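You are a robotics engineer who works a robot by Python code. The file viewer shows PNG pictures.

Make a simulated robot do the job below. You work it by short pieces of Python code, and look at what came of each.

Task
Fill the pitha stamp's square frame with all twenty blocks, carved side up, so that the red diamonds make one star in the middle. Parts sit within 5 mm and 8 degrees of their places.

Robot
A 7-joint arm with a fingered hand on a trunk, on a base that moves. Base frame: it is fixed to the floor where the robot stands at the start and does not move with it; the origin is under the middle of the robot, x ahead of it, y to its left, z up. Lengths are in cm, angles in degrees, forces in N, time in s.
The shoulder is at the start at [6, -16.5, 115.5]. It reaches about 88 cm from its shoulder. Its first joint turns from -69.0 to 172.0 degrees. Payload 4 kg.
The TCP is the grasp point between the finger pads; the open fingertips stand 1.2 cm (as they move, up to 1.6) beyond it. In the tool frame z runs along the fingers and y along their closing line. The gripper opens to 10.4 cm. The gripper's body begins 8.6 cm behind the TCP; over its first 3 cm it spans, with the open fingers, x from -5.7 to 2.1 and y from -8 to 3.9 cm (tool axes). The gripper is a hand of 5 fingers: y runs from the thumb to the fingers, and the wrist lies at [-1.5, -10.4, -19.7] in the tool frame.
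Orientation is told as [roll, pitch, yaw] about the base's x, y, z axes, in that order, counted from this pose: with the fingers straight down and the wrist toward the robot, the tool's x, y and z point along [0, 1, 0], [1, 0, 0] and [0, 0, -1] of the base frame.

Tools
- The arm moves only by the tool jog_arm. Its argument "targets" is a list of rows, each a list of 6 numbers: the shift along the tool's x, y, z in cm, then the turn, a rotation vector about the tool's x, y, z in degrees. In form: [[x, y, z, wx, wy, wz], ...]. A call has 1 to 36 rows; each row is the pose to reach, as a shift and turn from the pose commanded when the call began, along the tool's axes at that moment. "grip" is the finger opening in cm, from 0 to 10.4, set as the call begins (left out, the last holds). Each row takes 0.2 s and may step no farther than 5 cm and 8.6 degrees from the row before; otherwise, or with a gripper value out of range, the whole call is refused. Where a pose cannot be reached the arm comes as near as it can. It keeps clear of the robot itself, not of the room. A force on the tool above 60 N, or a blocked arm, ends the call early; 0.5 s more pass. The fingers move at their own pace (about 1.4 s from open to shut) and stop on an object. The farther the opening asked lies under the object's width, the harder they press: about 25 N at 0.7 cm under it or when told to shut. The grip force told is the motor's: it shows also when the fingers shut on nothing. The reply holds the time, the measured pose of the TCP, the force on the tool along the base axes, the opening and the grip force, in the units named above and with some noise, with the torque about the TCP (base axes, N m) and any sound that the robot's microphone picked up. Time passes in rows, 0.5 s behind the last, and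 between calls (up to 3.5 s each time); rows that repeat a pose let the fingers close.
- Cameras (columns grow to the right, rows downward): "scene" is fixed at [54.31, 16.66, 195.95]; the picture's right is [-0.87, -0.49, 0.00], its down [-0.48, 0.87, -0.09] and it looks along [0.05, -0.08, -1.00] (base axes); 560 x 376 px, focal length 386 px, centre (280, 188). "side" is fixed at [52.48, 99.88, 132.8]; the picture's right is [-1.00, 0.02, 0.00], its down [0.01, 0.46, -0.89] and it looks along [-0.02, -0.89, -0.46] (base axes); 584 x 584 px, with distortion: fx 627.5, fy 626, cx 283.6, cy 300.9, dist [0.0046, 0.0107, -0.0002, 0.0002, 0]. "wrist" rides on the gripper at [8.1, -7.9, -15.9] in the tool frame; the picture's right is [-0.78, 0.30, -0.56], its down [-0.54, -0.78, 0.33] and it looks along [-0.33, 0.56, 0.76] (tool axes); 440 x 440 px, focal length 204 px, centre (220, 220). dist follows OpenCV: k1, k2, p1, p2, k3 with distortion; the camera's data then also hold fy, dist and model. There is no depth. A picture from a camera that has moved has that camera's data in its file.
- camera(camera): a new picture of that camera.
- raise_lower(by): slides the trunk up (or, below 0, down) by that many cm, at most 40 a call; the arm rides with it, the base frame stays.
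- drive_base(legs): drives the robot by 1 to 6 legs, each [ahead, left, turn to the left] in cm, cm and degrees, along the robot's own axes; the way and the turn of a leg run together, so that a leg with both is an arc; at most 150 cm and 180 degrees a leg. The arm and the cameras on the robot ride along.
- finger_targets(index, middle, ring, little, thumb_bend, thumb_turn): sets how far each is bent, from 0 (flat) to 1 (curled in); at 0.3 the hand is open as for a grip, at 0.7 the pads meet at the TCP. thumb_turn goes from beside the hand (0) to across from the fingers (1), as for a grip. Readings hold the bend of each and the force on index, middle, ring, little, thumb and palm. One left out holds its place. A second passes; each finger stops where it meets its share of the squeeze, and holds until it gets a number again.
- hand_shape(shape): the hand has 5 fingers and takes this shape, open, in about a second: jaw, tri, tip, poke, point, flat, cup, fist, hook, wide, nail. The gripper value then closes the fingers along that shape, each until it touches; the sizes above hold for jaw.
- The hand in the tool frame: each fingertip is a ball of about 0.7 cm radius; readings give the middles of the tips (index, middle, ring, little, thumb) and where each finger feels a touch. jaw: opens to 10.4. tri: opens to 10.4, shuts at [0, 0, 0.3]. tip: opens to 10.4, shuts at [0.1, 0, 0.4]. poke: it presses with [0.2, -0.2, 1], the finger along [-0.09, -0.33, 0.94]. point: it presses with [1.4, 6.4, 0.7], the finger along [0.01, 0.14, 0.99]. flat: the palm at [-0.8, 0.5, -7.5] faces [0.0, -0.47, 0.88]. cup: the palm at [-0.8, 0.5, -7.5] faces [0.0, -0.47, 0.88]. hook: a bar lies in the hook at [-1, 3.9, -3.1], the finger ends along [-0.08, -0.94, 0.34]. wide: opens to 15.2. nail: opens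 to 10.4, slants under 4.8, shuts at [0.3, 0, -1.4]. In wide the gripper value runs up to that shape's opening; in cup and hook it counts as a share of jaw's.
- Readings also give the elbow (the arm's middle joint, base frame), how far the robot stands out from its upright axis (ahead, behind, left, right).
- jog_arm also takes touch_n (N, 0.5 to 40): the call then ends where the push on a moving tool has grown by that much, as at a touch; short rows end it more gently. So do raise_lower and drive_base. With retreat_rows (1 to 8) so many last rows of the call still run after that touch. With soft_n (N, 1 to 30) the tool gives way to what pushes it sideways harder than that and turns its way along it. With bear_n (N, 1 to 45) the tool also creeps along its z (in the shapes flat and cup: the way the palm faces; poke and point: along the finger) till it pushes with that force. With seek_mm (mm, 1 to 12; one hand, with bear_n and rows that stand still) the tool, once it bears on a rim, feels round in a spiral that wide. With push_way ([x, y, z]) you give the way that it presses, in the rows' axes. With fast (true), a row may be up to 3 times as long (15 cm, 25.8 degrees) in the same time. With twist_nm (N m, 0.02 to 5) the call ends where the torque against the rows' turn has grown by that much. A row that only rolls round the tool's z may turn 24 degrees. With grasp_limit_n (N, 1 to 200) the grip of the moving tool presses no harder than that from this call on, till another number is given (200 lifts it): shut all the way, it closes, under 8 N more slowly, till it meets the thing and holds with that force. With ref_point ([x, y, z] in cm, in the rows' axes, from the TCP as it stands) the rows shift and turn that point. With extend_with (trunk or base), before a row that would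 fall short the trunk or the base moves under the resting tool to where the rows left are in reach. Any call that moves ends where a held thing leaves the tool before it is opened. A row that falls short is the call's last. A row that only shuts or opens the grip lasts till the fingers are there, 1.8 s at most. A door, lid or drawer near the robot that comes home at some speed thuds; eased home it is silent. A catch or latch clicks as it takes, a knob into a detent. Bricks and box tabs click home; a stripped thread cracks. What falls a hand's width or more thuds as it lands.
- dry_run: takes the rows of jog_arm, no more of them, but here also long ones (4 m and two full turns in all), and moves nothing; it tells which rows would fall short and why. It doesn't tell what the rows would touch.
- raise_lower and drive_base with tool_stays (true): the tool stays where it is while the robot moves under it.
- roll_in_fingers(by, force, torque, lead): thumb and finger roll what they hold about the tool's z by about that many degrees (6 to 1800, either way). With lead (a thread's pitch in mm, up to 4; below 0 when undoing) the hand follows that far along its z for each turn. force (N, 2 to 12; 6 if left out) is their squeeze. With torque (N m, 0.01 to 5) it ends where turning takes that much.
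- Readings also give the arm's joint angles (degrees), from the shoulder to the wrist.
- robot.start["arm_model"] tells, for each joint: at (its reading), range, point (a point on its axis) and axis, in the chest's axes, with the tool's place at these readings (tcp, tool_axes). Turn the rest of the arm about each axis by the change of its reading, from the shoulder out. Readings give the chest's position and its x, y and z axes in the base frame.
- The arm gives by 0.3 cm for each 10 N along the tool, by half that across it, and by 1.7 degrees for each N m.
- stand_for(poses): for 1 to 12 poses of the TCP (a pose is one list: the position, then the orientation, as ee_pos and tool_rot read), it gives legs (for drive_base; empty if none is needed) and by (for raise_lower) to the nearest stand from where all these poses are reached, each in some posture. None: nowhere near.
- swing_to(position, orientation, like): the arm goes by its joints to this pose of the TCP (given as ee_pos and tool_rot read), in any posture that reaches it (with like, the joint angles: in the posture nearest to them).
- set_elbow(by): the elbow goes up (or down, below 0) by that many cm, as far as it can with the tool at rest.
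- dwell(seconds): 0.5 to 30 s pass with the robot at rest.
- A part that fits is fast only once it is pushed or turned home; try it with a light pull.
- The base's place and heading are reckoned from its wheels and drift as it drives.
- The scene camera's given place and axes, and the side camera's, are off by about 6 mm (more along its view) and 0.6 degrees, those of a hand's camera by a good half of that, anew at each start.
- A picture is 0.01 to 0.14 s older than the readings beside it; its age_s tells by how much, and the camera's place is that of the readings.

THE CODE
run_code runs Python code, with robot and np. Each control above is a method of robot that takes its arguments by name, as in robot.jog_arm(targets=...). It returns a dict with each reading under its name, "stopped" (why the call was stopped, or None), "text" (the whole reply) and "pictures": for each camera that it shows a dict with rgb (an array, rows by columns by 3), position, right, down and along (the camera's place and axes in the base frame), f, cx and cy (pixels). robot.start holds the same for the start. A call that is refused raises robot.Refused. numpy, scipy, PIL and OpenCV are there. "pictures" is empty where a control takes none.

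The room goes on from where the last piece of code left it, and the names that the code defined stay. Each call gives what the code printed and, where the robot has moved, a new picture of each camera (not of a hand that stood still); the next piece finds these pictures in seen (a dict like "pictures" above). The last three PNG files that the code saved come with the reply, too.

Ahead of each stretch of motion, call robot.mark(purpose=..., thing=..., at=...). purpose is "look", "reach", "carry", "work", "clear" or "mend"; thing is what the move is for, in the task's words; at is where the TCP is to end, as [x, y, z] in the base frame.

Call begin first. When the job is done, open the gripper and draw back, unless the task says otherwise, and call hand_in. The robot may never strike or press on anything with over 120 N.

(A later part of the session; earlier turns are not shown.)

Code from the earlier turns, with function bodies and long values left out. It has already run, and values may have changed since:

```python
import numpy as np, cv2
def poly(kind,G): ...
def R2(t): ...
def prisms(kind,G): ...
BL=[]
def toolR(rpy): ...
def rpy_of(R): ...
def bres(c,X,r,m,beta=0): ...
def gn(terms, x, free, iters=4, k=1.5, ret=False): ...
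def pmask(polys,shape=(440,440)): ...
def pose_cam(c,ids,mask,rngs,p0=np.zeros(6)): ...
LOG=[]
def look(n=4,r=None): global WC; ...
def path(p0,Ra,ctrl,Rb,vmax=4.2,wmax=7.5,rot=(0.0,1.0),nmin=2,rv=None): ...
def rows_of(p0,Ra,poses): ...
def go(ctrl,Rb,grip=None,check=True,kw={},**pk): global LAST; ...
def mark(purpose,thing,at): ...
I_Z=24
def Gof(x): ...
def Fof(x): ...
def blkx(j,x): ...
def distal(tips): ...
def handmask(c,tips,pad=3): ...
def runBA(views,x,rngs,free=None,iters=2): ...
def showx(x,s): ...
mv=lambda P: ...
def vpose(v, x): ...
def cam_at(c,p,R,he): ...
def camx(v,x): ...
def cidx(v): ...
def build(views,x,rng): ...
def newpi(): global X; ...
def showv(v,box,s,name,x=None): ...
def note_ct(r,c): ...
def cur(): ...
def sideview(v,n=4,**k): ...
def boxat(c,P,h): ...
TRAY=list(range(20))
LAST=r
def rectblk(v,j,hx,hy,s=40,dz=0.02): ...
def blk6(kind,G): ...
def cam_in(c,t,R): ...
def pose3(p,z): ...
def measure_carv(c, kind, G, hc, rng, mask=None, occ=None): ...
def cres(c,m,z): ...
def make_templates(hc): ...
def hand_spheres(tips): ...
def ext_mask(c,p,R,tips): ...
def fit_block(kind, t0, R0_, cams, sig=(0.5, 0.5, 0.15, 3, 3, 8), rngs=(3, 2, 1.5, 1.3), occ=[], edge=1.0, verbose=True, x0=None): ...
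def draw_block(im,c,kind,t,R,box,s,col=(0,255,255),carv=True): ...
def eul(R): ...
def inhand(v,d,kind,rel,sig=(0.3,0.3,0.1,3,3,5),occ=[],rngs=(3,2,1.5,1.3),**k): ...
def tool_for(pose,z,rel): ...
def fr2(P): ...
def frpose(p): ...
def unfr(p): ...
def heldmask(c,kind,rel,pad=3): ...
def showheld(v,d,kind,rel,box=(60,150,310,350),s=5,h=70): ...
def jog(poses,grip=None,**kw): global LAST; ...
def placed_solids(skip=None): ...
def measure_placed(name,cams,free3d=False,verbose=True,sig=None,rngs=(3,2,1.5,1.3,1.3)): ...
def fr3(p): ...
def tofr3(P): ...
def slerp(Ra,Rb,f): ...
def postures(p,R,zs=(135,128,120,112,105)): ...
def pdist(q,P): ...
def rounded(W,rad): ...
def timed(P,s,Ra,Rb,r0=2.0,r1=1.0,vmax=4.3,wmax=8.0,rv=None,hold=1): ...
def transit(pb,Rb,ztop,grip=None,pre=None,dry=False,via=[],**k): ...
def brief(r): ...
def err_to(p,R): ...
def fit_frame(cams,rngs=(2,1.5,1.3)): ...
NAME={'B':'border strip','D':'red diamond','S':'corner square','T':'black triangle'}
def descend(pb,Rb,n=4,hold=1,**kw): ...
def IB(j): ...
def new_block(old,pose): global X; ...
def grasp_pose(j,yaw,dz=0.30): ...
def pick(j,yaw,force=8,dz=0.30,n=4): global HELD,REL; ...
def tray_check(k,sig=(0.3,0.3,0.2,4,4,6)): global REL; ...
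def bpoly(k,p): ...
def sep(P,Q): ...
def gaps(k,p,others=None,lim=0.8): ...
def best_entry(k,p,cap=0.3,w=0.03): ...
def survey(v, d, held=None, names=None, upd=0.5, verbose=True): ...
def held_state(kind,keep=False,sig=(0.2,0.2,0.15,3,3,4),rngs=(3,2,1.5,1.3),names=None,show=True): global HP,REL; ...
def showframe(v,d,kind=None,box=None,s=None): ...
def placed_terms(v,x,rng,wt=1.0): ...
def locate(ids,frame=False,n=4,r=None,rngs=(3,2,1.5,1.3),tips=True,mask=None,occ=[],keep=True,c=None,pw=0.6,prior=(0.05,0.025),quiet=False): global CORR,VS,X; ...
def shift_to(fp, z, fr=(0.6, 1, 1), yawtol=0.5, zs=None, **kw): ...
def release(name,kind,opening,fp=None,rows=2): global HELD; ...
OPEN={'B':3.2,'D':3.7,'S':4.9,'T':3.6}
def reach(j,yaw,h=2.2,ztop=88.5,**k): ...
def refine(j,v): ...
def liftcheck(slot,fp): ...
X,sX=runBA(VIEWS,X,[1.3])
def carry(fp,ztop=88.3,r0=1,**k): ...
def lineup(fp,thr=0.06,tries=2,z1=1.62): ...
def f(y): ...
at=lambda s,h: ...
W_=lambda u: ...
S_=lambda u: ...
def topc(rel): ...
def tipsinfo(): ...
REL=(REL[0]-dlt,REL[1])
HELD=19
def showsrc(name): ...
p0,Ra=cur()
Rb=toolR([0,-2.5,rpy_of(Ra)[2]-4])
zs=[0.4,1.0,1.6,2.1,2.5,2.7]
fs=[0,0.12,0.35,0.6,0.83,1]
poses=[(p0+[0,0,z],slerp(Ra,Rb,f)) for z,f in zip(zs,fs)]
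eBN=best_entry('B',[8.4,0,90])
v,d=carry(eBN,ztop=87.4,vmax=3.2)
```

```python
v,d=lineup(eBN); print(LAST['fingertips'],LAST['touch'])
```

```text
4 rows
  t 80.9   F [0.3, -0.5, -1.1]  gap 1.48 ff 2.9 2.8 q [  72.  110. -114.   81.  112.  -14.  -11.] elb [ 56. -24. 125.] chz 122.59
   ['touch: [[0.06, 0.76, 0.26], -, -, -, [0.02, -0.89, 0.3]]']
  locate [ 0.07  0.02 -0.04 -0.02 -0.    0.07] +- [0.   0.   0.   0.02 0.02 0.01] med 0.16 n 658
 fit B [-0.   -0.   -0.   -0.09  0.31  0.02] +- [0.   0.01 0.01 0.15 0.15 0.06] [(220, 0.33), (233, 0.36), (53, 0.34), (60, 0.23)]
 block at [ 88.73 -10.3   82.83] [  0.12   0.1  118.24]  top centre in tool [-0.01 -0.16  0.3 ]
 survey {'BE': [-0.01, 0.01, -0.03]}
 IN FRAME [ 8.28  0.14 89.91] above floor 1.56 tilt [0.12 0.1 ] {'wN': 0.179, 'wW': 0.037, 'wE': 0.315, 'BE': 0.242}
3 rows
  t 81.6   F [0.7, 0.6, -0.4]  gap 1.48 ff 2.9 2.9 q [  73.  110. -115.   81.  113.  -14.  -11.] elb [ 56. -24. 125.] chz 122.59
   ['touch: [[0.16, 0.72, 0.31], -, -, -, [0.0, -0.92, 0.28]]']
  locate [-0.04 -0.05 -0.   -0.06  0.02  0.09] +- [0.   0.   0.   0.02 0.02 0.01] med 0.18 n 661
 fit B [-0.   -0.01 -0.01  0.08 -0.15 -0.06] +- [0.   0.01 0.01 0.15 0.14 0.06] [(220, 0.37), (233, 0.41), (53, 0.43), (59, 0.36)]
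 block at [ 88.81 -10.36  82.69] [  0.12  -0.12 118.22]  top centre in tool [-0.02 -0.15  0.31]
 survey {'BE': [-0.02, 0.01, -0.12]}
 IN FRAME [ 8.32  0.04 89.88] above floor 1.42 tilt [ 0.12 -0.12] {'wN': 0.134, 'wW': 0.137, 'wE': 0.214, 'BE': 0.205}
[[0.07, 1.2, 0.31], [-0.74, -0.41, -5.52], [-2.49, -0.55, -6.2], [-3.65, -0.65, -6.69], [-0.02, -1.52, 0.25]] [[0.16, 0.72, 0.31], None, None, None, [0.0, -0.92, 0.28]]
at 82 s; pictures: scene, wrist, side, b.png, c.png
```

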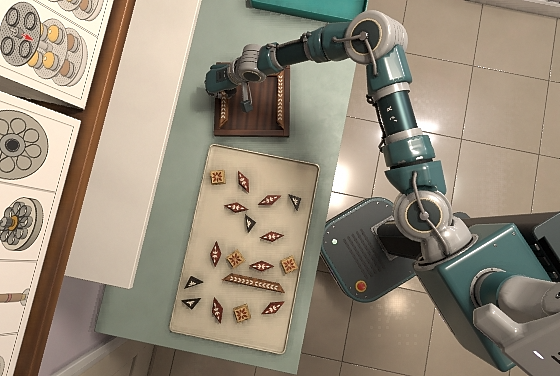

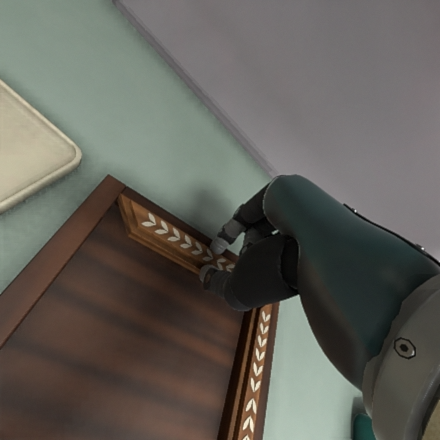

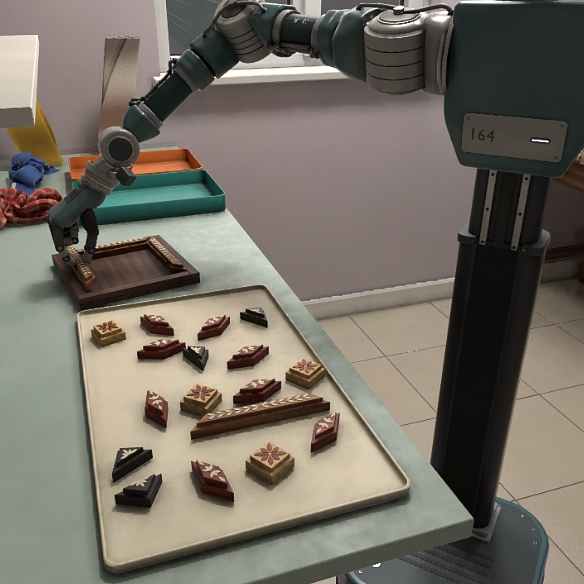

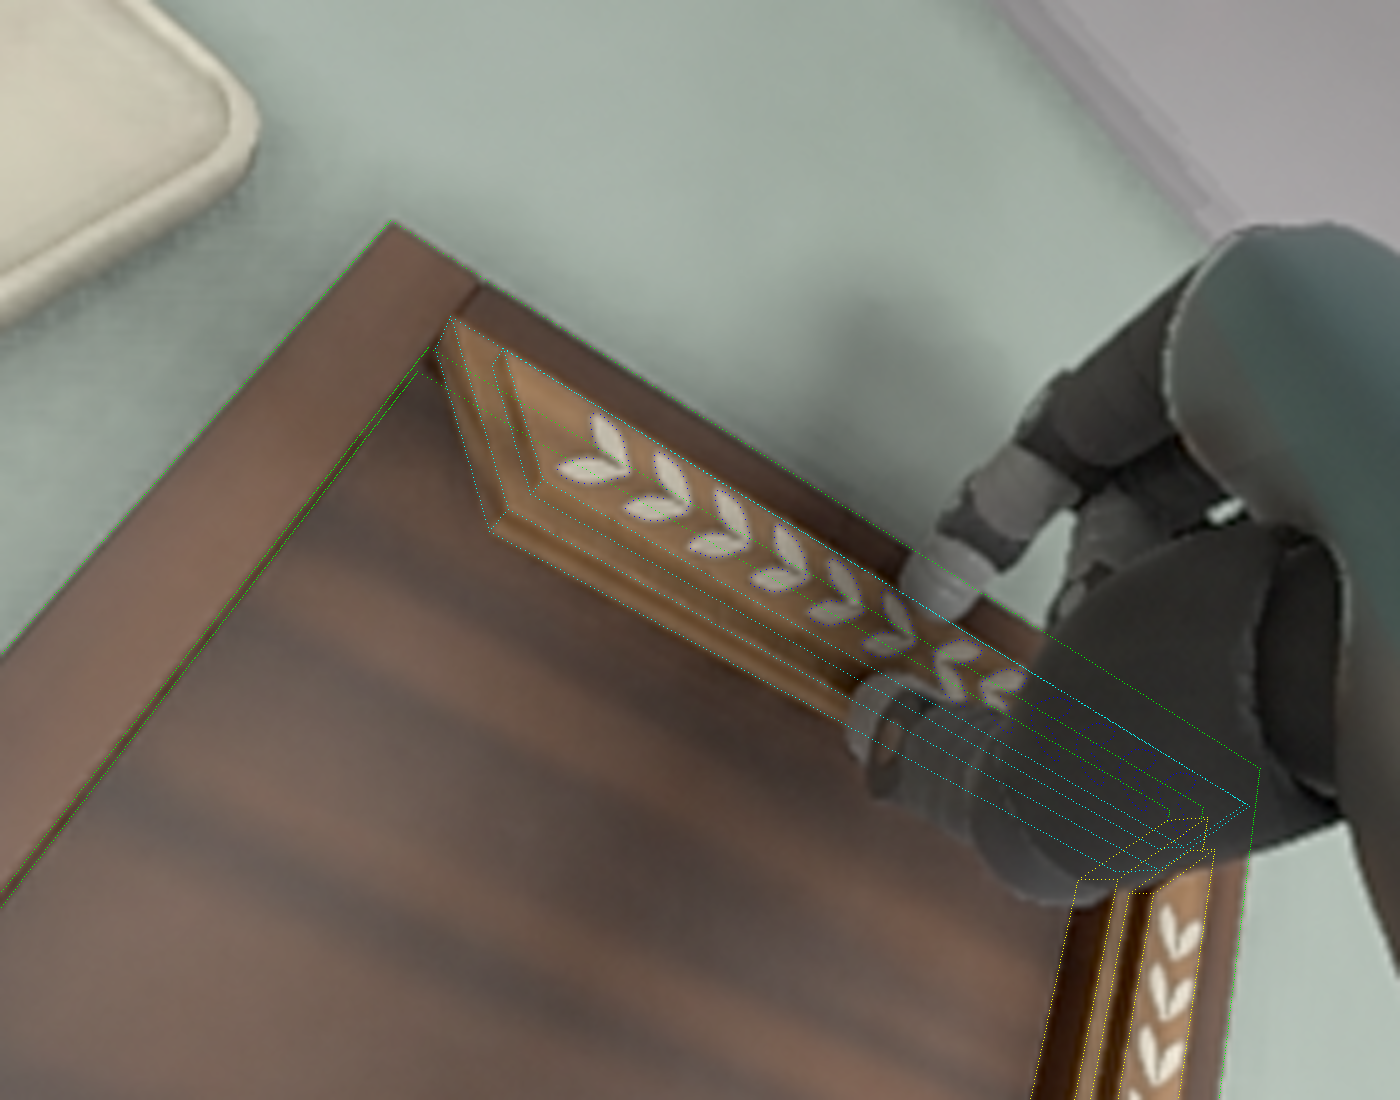

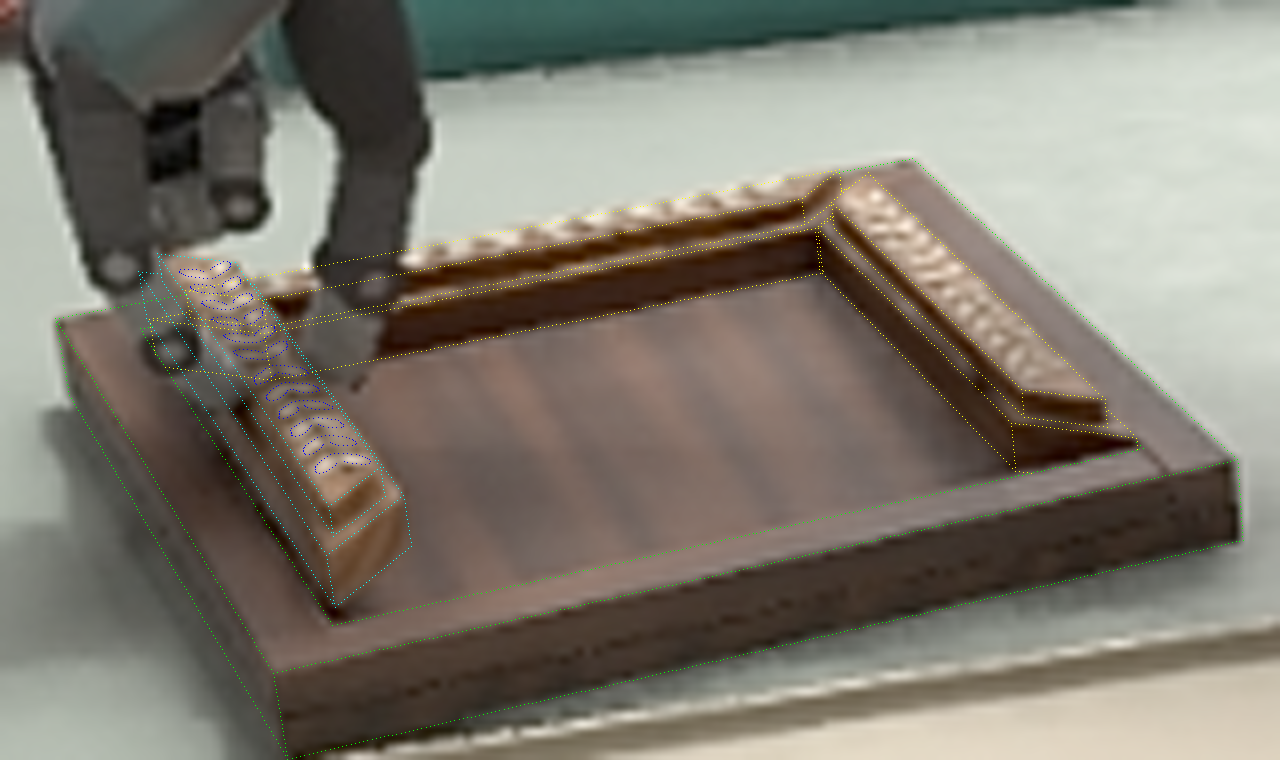

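```python
shift_to([8.32,0.0,90],0.5,fr=(0.6,1,1),zs=(0.3,0.7,1),touch_n=3); v,d=held_state('B')
```

```text
3 rows
  t 82.7   F [1.2, 0.2, -1.2]  gap 1.48 ff 2.9 2.9 q [  75.  109. -117.   80.  114.  -13.  -12.] elb [ 56. -24. 124.] chz 122.59
   ['touch: [[0.11, 0.65, 0.31], -, -, -, [0.1, -0.85, 0.3]]']
  locate [-0.02  0.    0.04  0.   -0.01  0.01] +- [0.   0.   0.   0.02 0.02 0.01] med 0.18 n 693
 fit B [ 0.    0.01  0.01 -0.04  0.05 -0.07] +- [0.   0.01 0.01 0.17 0.16 0.07] [(215, 0.31), (232, 0.4), (39, 0.35), (53, 0.23)]
 block at [ 88.84 -10.31  81.75] [  0.17  -0.03 118.12]  top centre in tool [-0.02 -0.16  0.29]
 survey {'BE': [-0.0, 0.0, 0.07]}
 IN FRAME [ 8.37  0.08 89.78] above floor 0.49 tilt [ 0.17 -0.03] {'wN': 0.066, 'wW': 0.102, 'wE': 0.25, 'BE': 0.251}
at 83 s; pictures: scene, wrist, side, b.png, c.png
```

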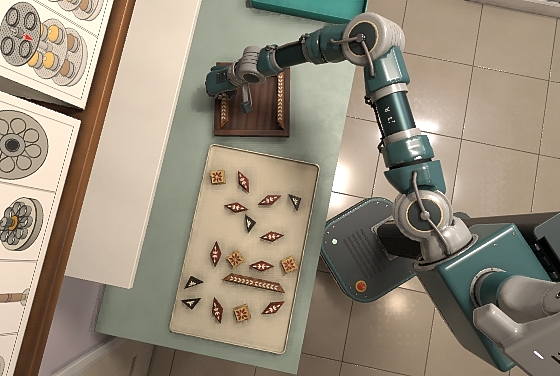

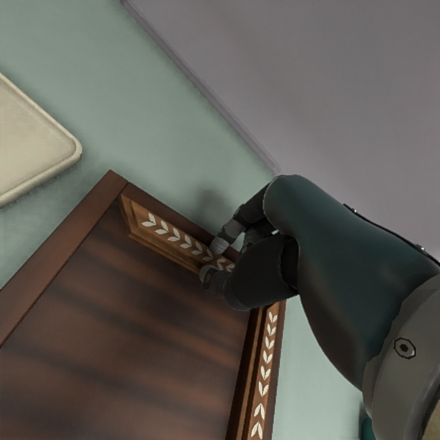

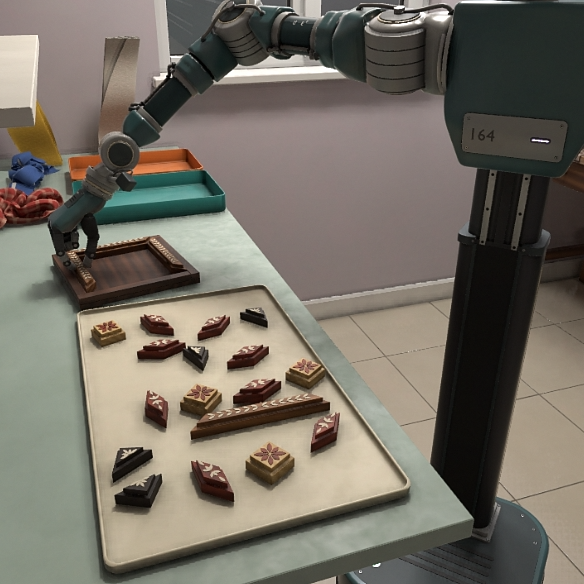

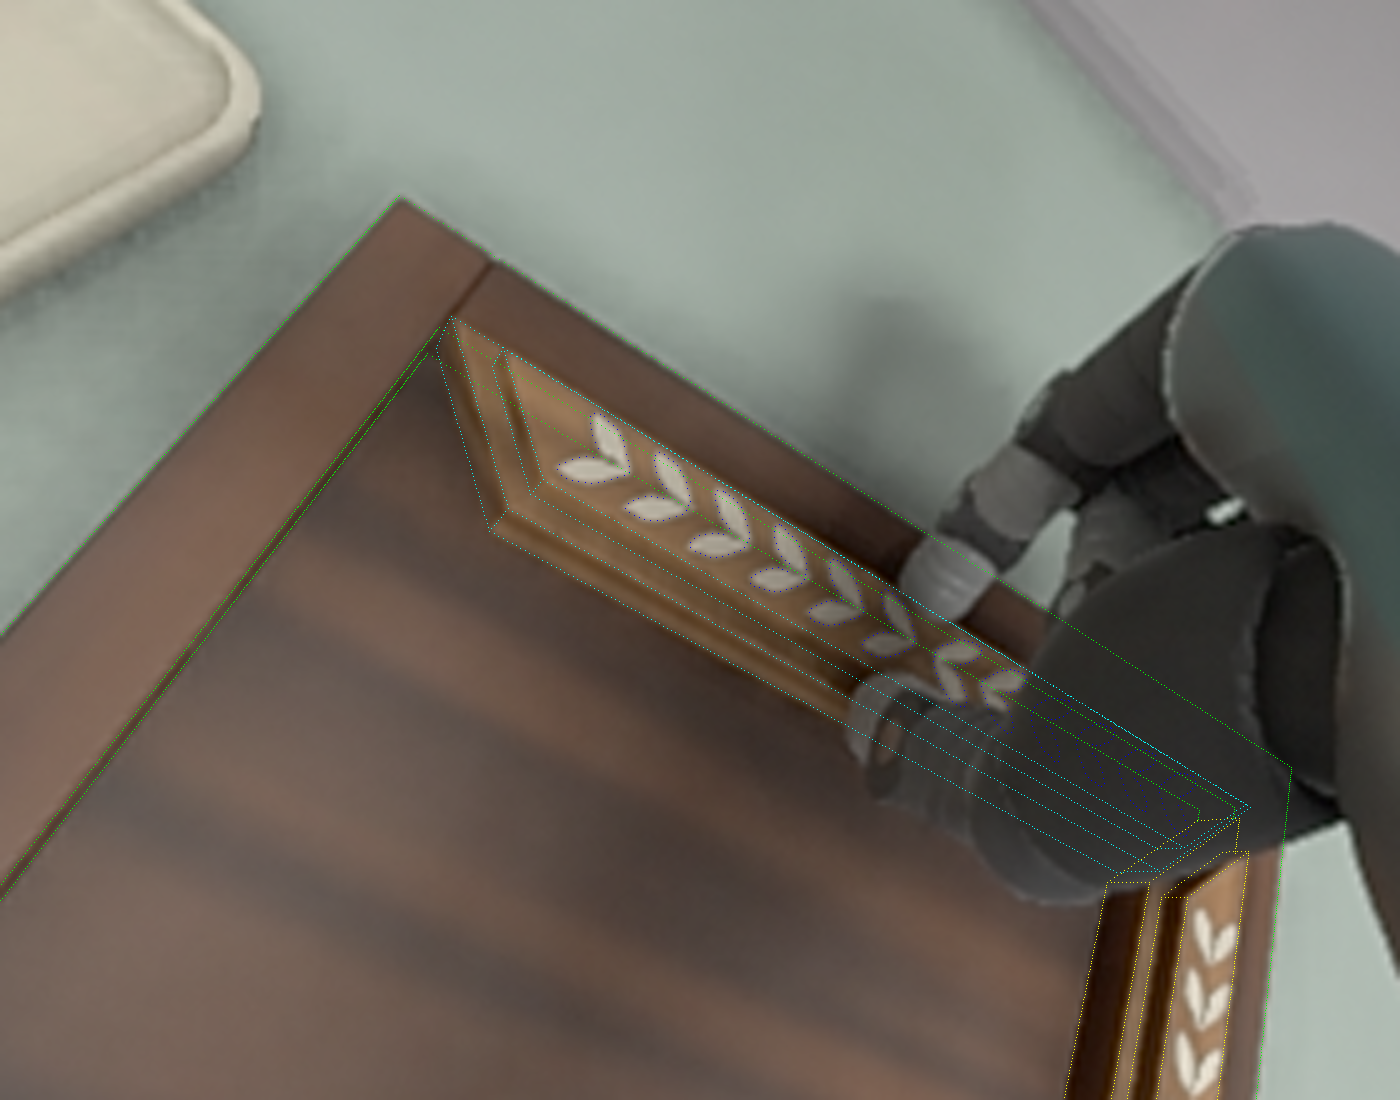

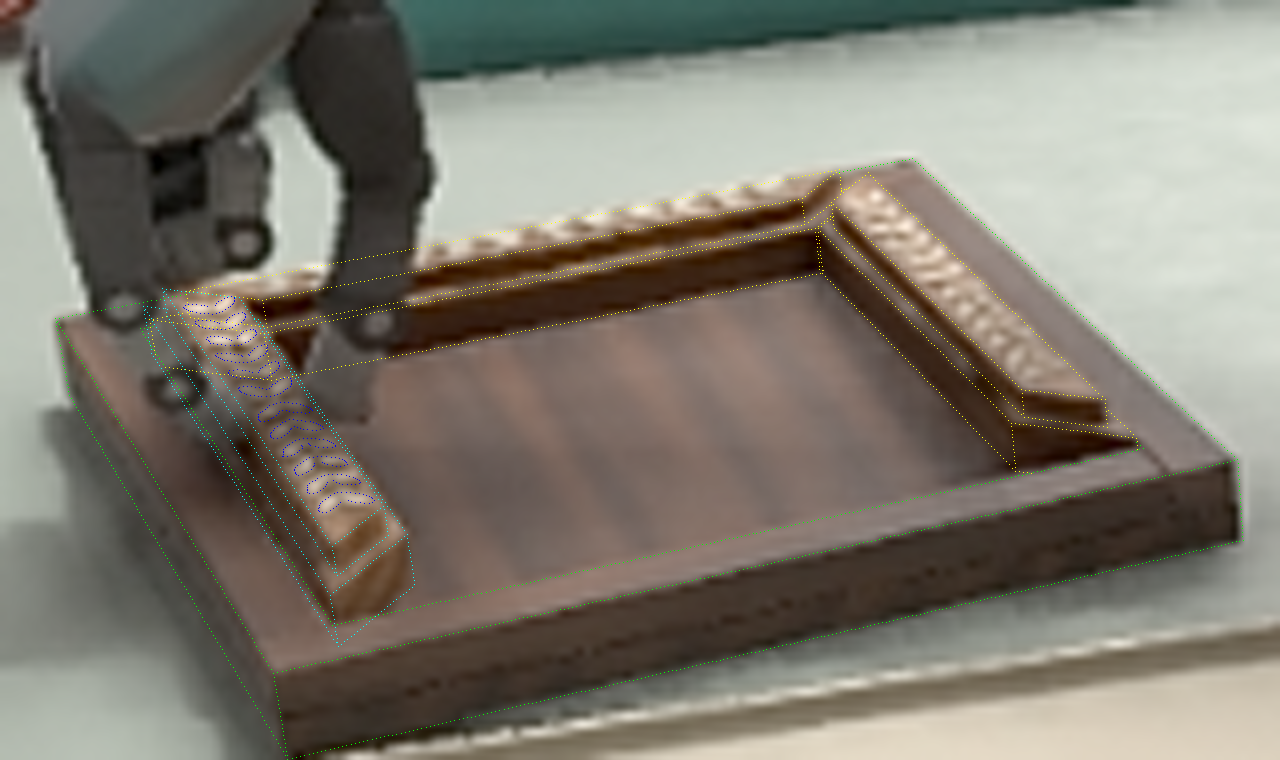

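```python
shift_to([8.49,-0.05,90],0.04,fr=(0.8,1,1),zs=(0.3,0.7,1),yawtol=1); HP=np.array([8.46,-0.04,90]); v,d=release('BN','B',2.8)
```

```text
3 rows
  t 83.7   F [-0.3, 0.5, -0.2]  gap 1.45 ff 2.6 3.0 q [  76.  109. -119.   79.  115.  -13.  -14.] elb [ 56. -24. 124.] chz 122.59
   ['touch: [[0.05, 0.62, 0.31], -, -, -, [-0.02, -0.93, 0.3]]']
2 rows
  t 85.4   F [-0.9, 0.0, -0.8] [0.09, 0.03, -0.13] gap 2.65 ff 0.5 0.0 q [  76.  109. -119.   79.  115.  -13.  -14.] elb [ 56. -24. 124.] chz 122.59
   ['touch: [[0.33, 2.23, 1.34], -, -, -, -]']
  locate [-0.09  0.   -0.1  -0.02 -0.01  0.03] +- [0.   0.   0.   0.02 0.02 0.01] med 0.21 n 701
 fit B [-0.02  0.01 -0.02 -0.21 -0.24  0.18] +- [0.   0.01 0.01 0.19 0.14 0.06] [(245, 0.31), (273, 0.38), (55, 0.4), (68, 0.38)]
 PLACED BN [ 8.44 -0.06 90.08] free fit: z -0.02 tilt [-0.22 -0.24] {'wN': 0.016, 'wW': 0.236, 'wE': 0.115, 'BE': 0.231}
 survey {'BE': [-0.01, 0.0, -0.0]}
at 85 s; pictures: scene, wrist, side, b.png, c.png
```

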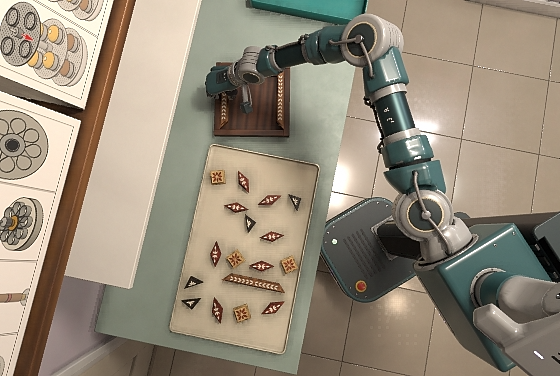

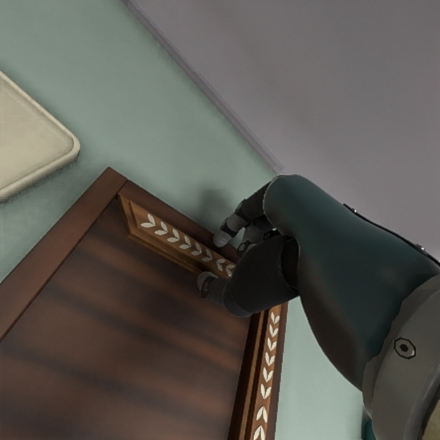

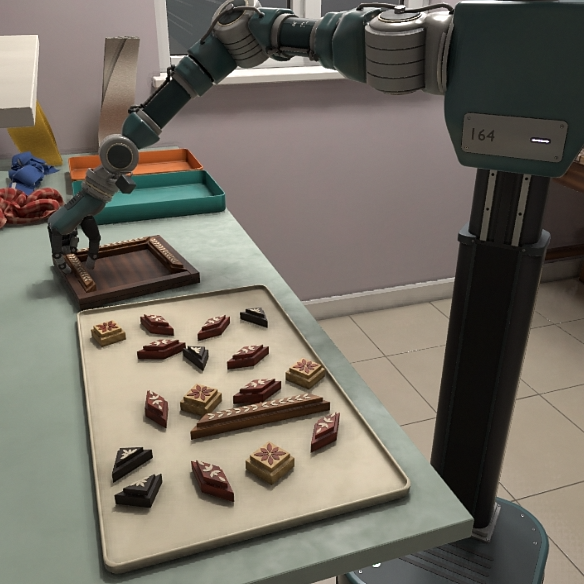

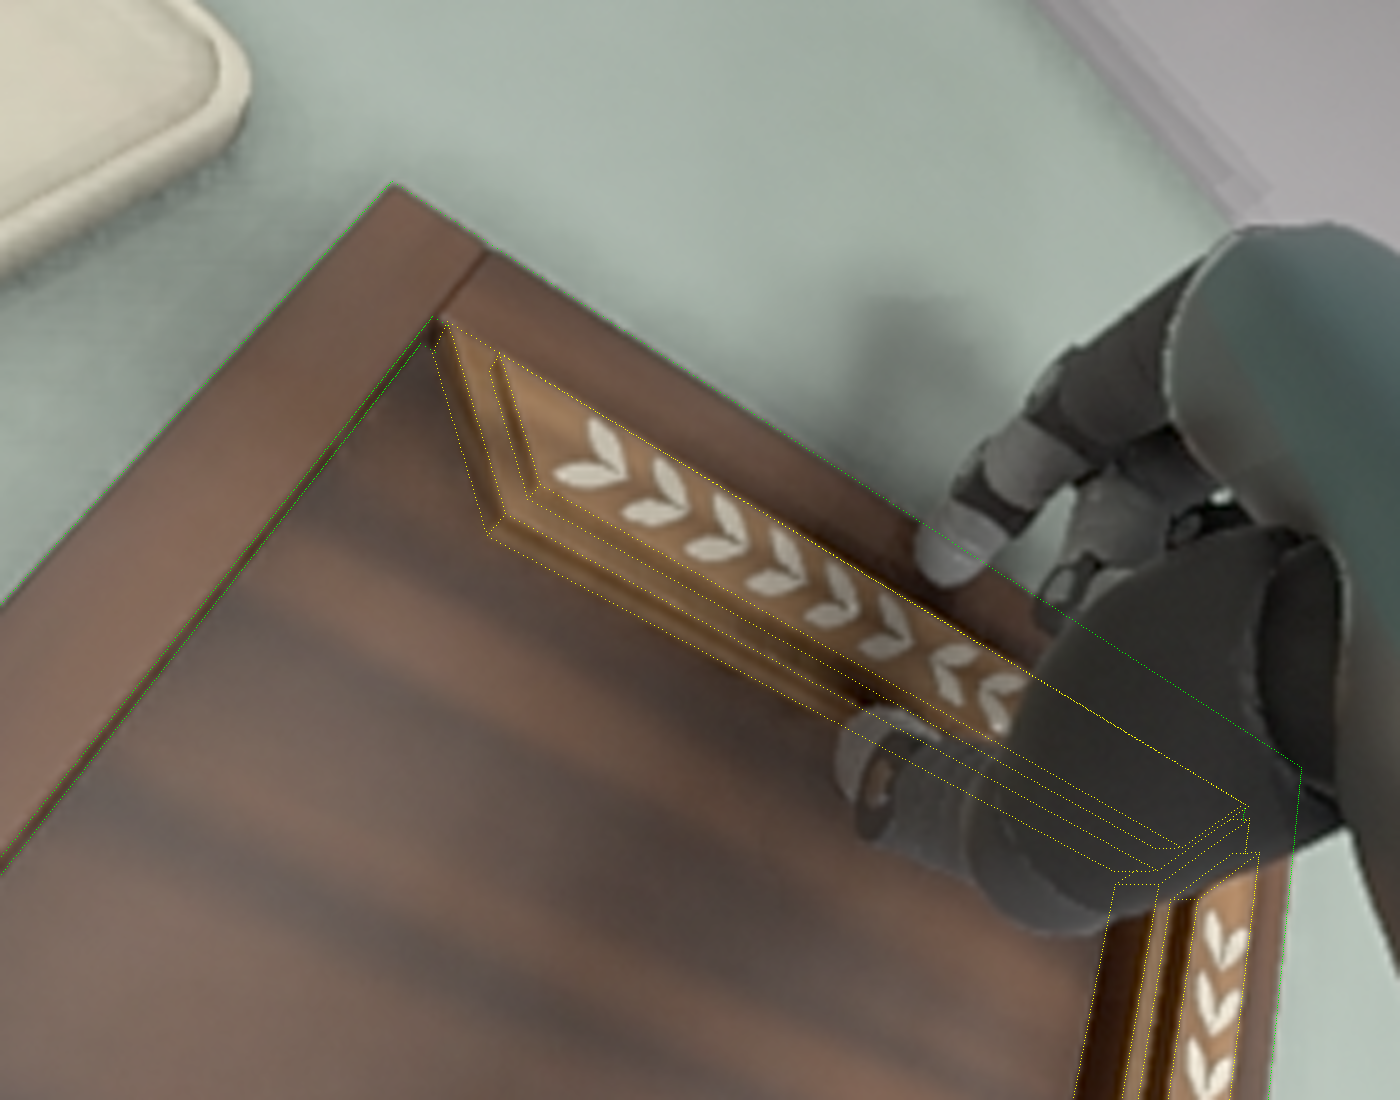

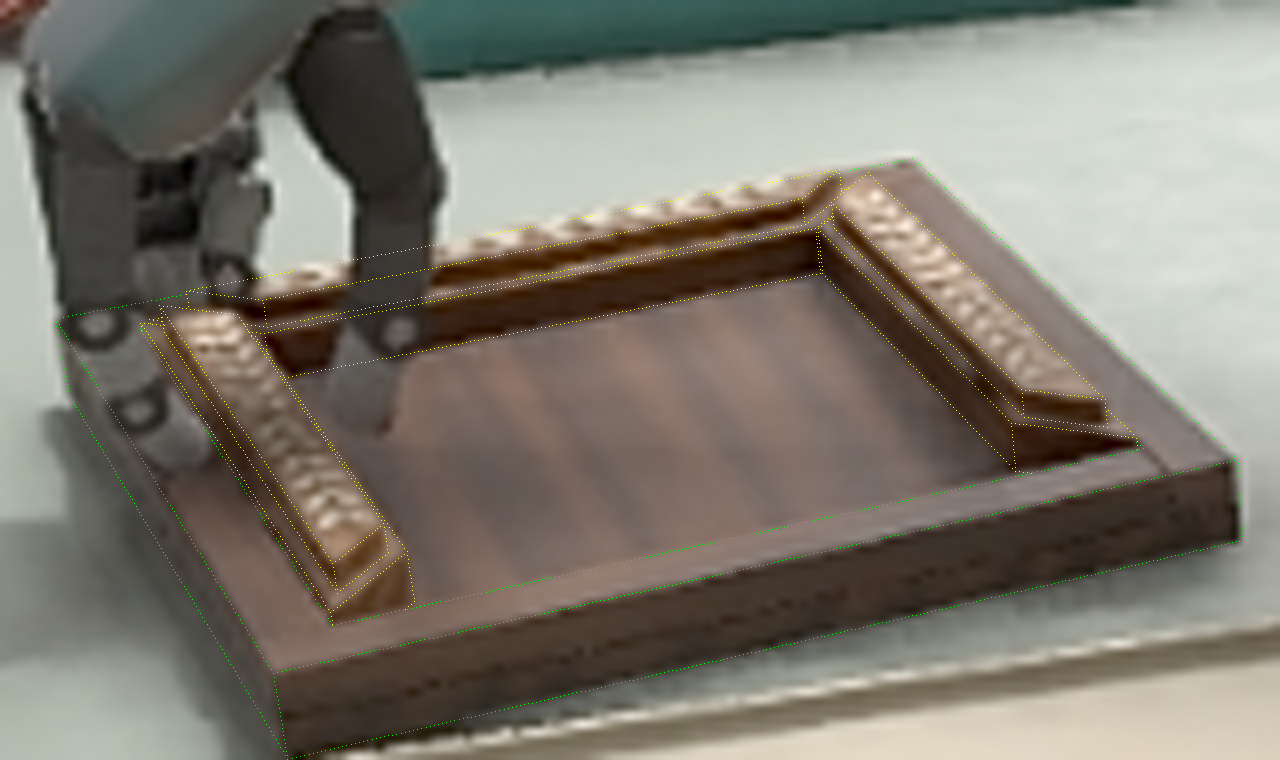

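```python
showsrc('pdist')
code='''
def room(j,yaw,opening=None):
    # least distance of the two open fingertips to the other blocks on the tray
    k=BL[j][0]; pg,Rg=grasp_pose(j,yaw); o=(OPEN[k] if opening is None else opening)/2+0.7; out=[]
    for s in (1,-1):
        t=(pg+Rg@[0.1,s*o-0.1,0.3])[:2]; ds=[]
        for i in TRAY:
            if i==j: continue
            b=X[IB(i)]; P=poly(BL[i][0],Gof(X))@R2(b[2]).T+b[:2]
            ds.append((round(-cv2.pointPolygonTest((P*100).astype(np.float32),tuple((t*100).tolist()),True)/100,2),i))
        out.append(min(ds))
    return np.round(pg,1).tolist(),round(rpy_of(Rg)[2],1),out
def pick(j,yaw,force=4,dz=0.30,n=4):
    global REL,HELD
    k=BL[j][0]; pg,Rg=grasp_pose(j,yaw,dz)
    descend(pg,Rg,n=n); v=locate(TRAY,n=3,frame=len(TRAY)<8,occ=placed_solids()); e=err_to(pg,Rg); p0,Ra=cur()
    if np.abs(e).max()>0.45: raise RuntimeError('off target')
    r=jog([(pg,Rg)]*8 if np.abs(e).max()>0.07 else [(p0,Ra)]*2,grip=0,grasp_limit_n=force)
    if min(r['finger forces'][0],r['finger forces'][4])<1.5: r=jog([cur()]*2,grip=0,grasp_limit_n=force)
    TRAY.remove(j); HELD=j
    c=look(3,LAST); t,Rb=pose3(X[IB(j)],X[I_Z]); rel=(Rg.T@(t-pg),Rg.T@Rb)
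    v=locate(TRAY,c=c,mask=heldmask(c,k,rel),tips=False,keep=False,frame=len(TRAY)<8,occ=placed_solids()); d=sideview(v,2); err_to(pg,Rg)
    p,R=vpose(v,X); rel=(R.T@(t-p),R.T@Rb)
    REL=inhand(dict(v,mask=handmask(c,c['tips'])),d,k,rel,sig=(0.3,0.3,0.05,2,2,6))
    showheld(v,d,k,REL,box=(90,180,290,330) if k=='B' else (160,215,280,315),s=6 if k=='B' else 9,h=40)
    print(LAST['fingertips'][0],LAST['fingertips'][4])
    return v,d
'''
open('lib32.py','w').write(code); exec(code)
for j,y in [(18,108),(8,36),(9,65),(10,53),(10,143),(11,49),(15,125),(14,137),(12,56),(21,38),(1,117),(7,124),(23,50),(6,67),(0,33),(22,87),(3,102),(5,95)]: print(j,BL[j][0],room(j,y))
v=reach(18,108); refine(18,v); showv(v) if False else None
```

```text
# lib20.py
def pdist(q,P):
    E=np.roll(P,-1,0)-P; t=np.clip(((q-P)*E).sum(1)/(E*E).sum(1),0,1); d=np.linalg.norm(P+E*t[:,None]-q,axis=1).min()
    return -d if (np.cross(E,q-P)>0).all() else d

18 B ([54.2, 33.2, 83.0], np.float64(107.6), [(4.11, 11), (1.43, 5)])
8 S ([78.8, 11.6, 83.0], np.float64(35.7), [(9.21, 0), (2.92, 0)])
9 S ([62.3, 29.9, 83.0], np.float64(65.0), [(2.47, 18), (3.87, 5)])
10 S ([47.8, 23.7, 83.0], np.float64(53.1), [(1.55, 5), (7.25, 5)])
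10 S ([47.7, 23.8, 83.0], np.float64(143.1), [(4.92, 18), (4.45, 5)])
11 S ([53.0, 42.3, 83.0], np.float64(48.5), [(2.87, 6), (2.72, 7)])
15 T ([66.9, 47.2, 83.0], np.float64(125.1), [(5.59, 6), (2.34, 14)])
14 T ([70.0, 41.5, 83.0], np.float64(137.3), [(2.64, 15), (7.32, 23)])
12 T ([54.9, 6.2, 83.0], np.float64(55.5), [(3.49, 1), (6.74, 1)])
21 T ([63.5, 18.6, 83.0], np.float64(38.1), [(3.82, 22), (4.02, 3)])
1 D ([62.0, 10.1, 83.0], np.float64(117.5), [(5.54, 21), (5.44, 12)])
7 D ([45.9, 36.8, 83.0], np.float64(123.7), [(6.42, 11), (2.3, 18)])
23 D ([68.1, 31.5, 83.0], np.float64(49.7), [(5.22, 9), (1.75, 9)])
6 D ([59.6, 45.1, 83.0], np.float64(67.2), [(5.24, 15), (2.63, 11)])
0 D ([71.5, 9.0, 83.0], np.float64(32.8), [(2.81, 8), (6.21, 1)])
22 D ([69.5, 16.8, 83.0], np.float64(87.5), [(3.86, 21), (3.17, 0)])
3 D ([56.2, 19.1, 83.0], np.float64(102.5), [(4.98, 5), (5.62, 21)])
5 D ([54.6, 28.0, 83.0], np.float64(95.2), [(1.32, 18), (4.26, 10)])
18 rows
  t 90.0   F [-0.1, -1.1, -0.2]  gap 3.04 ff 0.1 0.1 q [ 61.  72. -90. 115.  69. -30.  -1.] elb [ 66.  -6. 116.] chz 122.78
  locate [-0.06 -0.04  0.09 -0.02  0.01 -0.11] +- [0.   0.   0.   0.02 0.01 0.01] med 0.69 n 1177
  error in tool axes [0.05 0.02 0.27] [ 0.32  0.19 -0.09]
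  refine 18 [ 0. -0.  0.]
at 90 s; pictures: scene, wrist, side
```

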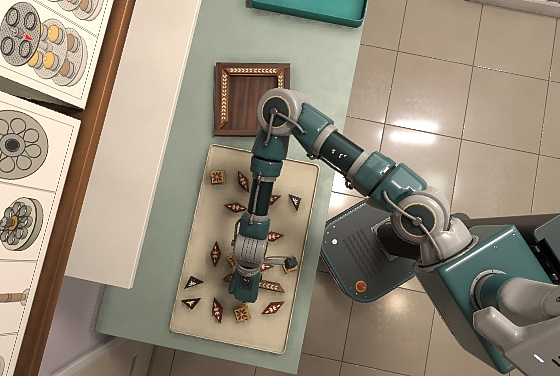

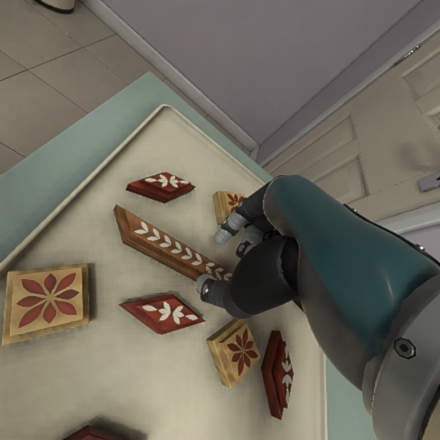

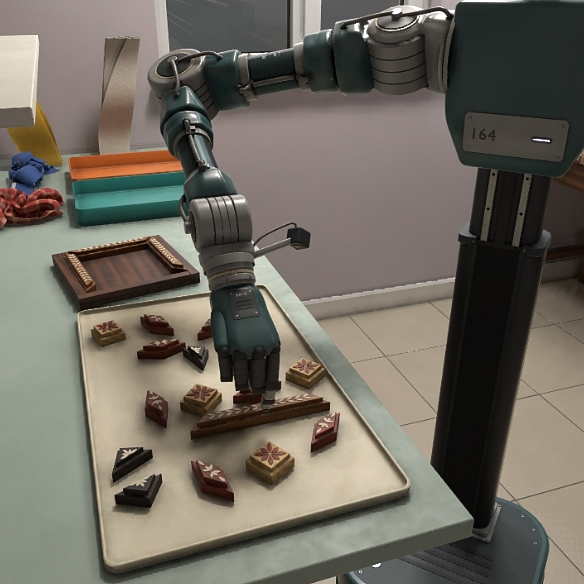

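```python
v,d=pick(18,108); print(LAST['touch'])
```

```text
5 rows
  t 91.1   F [-0.4, -0.6, 0.2]  gap 3.04 ff 0.0 0.0 q [ 61.  71. -94. 114.  67. -26.  -0.] elb [ 66.  -6. 116.] chz 122.7
  locate [-0.16  0.11 -0.    0.02  0.03 -0.02] +- [0.   0.   0.   0.02 0.01 0.01] med 0.67 n 1154
  error in tool axes [ 0.02 -0.19 -0.21] [-0.24 -0.16 -0.09]
8 rows
  t 93.7   F [-0.4, -0.3, 3.2] [-0.05, -0.01, 0.8] gap 0.82 ff 5.4 5.3 q [ 61.  70. -94. 113.  66. -26.   0.] elb [ 66.  -5. 116.] chz 122.71
   ['touch: [[0.13, 0.73, 0.53], -, -, -, [0.03, -1.02, 0.53]]']
  locate [-0.05  0.11  0.03  0.05 -0.01 -0.06] +- [0.   0.   0.   0.02 0.01 0.01] med 0.72 n 904
  error in tool axes [ 0.08  0.12 -0.04] [-0.28 -0.18 -0.09]
 fit B [ 0.03 -0.03 -0.   -0.92 -0.03  0.14] +- [0.   0.   0.   0.12 0.04 0.04] [(230, 0.32), (220, 0.45), (220, 0.53), (258, 0.26)]
 block at [54.16 33.12 80.63] [  -0.92   -0.03 -162.27]  top centre in tool [-0.   -0.19  0.34]
[0.11, 1.06, 0.55] [-0.01, -1.51, 0.41]
[[0.13, 0.73, 0.53], None, None, None, [0.03, -1.02, 0.53]]
at 94 s; pictures: scene, wrist, side, b.png, c.png
```

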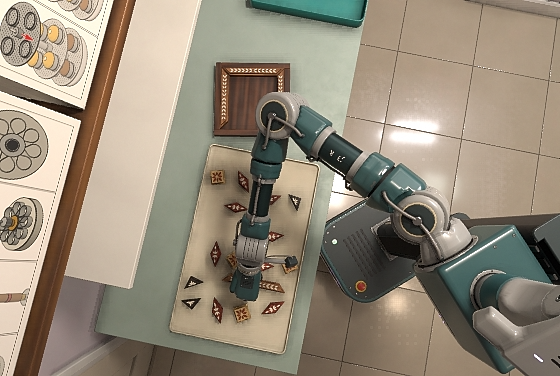

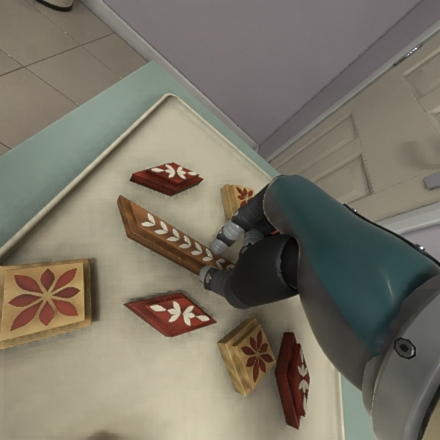

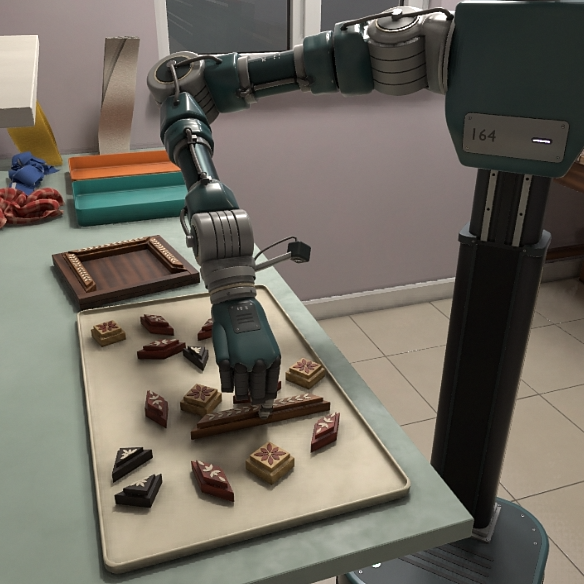

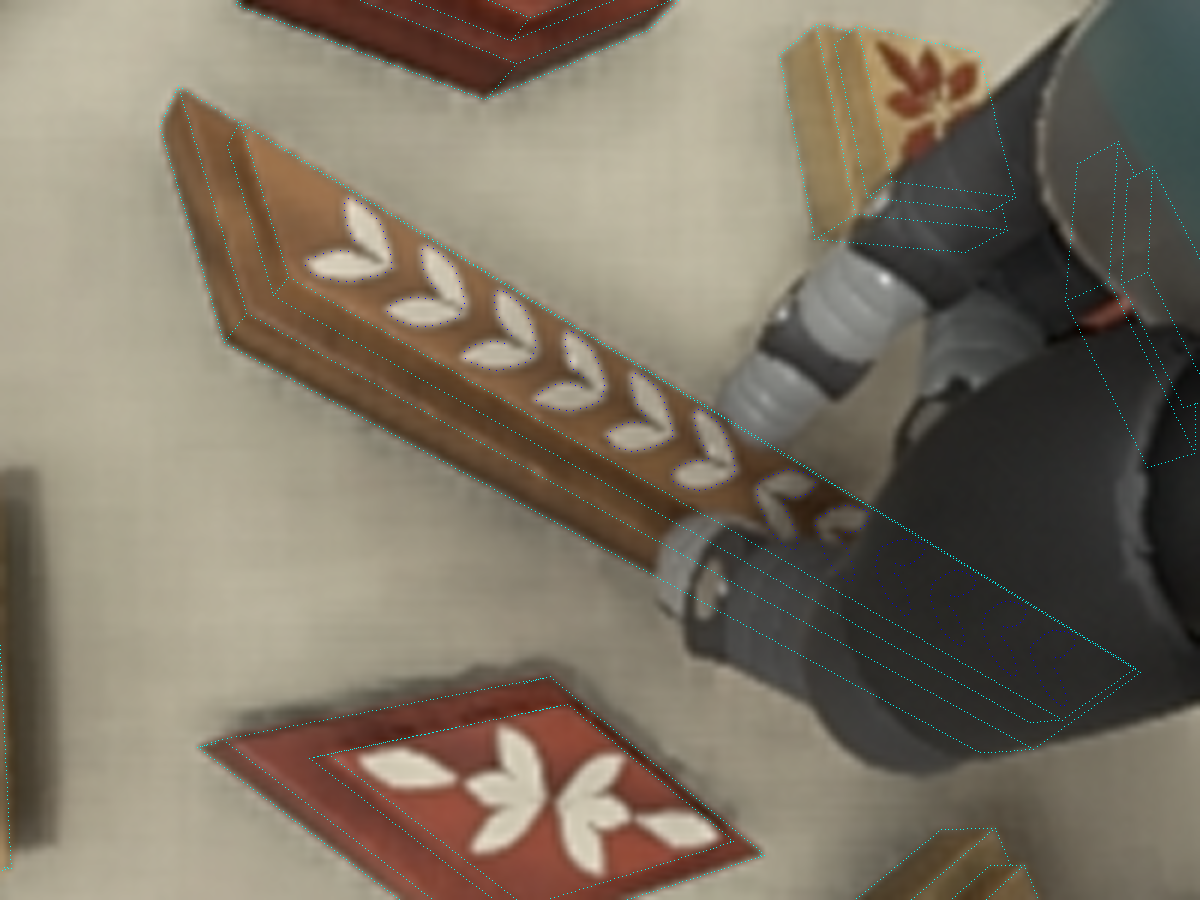

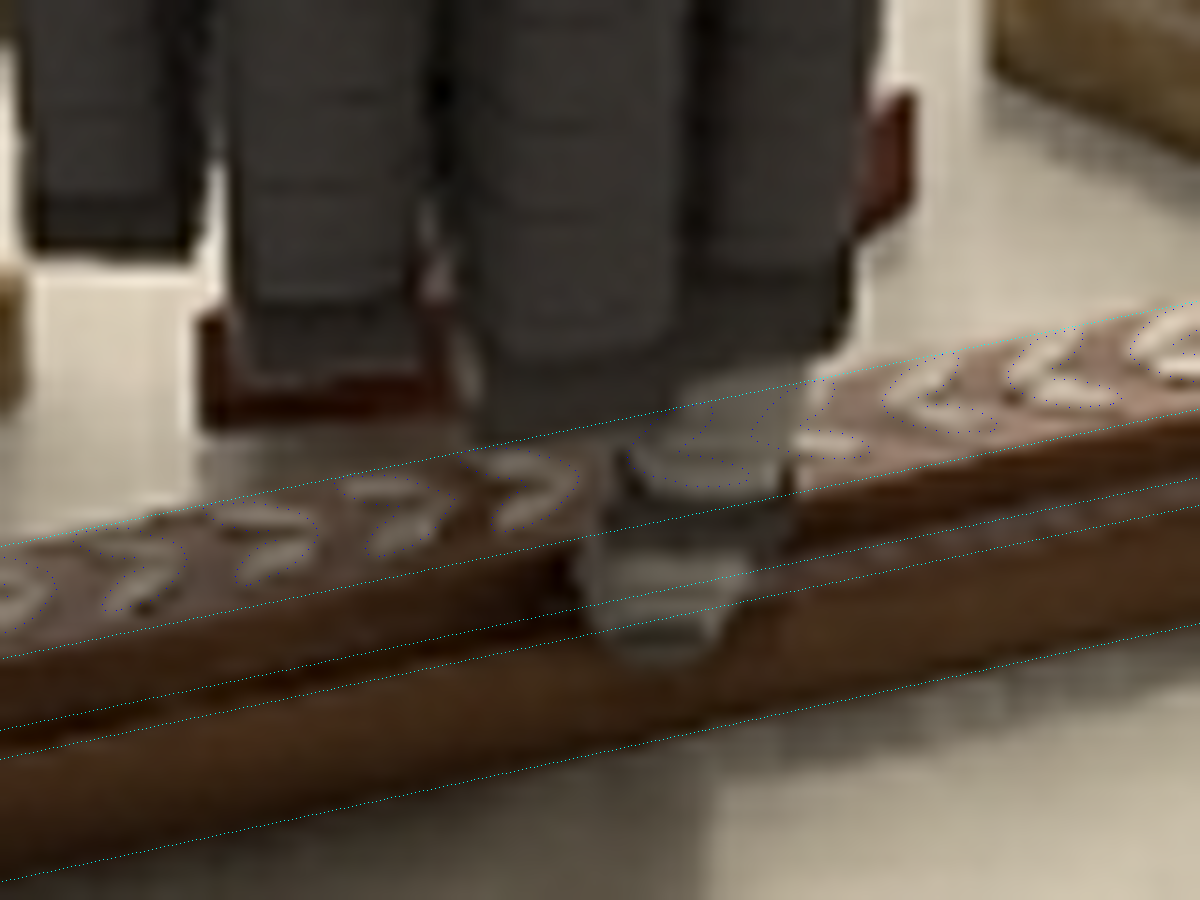

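```python
r=robot.camera(camera='wrist'); print(r['text']); print(LAST['text'])
for i,(rows,a,rr) in enumerate(LOG):
    if a.get('grip')==0: print(i,len(rows),a,rr['time'],rr['finger_gap'],rr['grip_force'],rr['finger forces'],rr['fingertips'][0],rr['fingertips'][4],rr['touch'][0],rr['touch'][4],rr['bend'],'->',(LOG[i+1][2]['finger_gap'],LOG[i+1][2]['finger forces']) if i+1<len(LOG) else '')
```

```text
taken
time: 93.7
ee_pos: [54.18, 33.23, 83.03]
tool_rot: [-0.3, -2.7, 107.7]
contact_force: [-0.4, -0.3, 3.2]
mean force: [-0.05, -0.01, 0.8]
ft_torque: [-0.02, -0.01, -0.01]
finger_gap: 0.82
grip_force: 3.8
shape: tip
bend: [0.65, 0.98, 1.0, 1.0, 0.66, 1.0]
finger forces: [5.4, 0.0, 0.1, 0.0, 5.3, 0.1]
fingertips: [[0.11, 1.06, 0.55], [-0.92, -0.39, -5.34], [-2.53, -0.67, -6.22], [-3.72, -0.61, -6.83], [-0.01, -1.51, 0.41]]
touch: [[0.13, 0.73, 0.53], -, -, -, [0.03, -1.02, 0.53]]
joint angles: [61.1, 70.3, -94.0, 113.4, 66.5, -26.2, 0.5]
elbow: [65.6, -5.26, 116.31]
joints allow a turn about the tool's z of: [0.0, 0.0]
trunk travel left (down, up): [-72.2, 18.8]
robot x, y, heading: [15.75, 3.82, 59.6]
stands out: [50.8, 24.0, 24.0, 55.1]
chest position: [15.96, 3.74, 122.71]
chest axes: [[0.5077, 0.8615, -0.0016], [-0.8615, 0.5077, 0.0032], [0.0036, -0.0003, 1.0]]
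13 7 {'grasp_limit_n': 8, 'grip': 0.0} 36.4 0.98 8.1 [5.8, 0.1, 0.0, 0.1, 6.2, 0.0] [0.13, 1.14, 0.38] [0.05, -1.51, 0.26] [0.12, 0.52, 0.54] [0.06, -0.93, 0.55] [0.66, 0.94, 0.96, 0.97, 0.66, 1.0] -> (0.73, [5.6, 0.0, 0.0, 0.0, 7.0, 0.0])
18 6 {'grasp_limit_n': 8, 'grip': 0.0} 44.1 1.54 7.2 [6.5, 0.0, 0.0, 0.1, 6.8, 0.0] [0.07, 1.3, 0.28] [0.06, -1.28, 0.35] [0.06, 0.92, 0.31] [0.04, -0.72, 0.32] [0.65, 0.95, 0.97, 0.98, 0.65, 1.0] -> (1.39, [6.6, 0.0, 0.1, 0.2, 6.8, 0.0])
28 6 {'grasp_limit_n': 8, 'grip': 0.0} 62.9 1.11 8.3 [8.0, 0.1, 0.1, 0.0, 7.6, 0.0] [0.16, 1.22, 0.34] [-0.01, -1.36, 0.36] [0.05, 0.89, 0.56] [-0.03, -0.92, 0.39] [0.66, 0.97, 0.99, 1.0, 0.65, 1.0] -> (0.96, [7.8, 0.0, 0.1, 0.0, 8.0, 0.0])
34 9 {'grasp_limit_n': 4, 'grip': 0.0} 73.9 1.52 4.0 [3.0, 0.0, 0.1, 0.1, 2.6, 0.0] [0.07, 1.2, 0.31] [0.07, -1.57, 0.38] [0.11, 0.65, 0.41] [-0.01, -0.89, 0.41] [0.66, 0.98, 0.99, 1.0, 0.64, 1.0] -> (1.52, [2.6, 0.0, 0.0, 0.0, 2.5, 0.0])
44 8 {'grasp_limit_n': 4, 'grip': 0.0} 93.7 0.82 3.8 [5.4, 0.0, 0.1, 0.0, 5.3, 0.1] [0.11, 1.06, 0.55] [-0.01, -1.51, 0.41] [0.13, 0.73, 0.53] [0.03, -1.02, 0.53] [0.65, 0.98, 1.0, 1.0, 0.66, 1.0] ->
at 94 s; pictures: none, as the robot has not moved
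```

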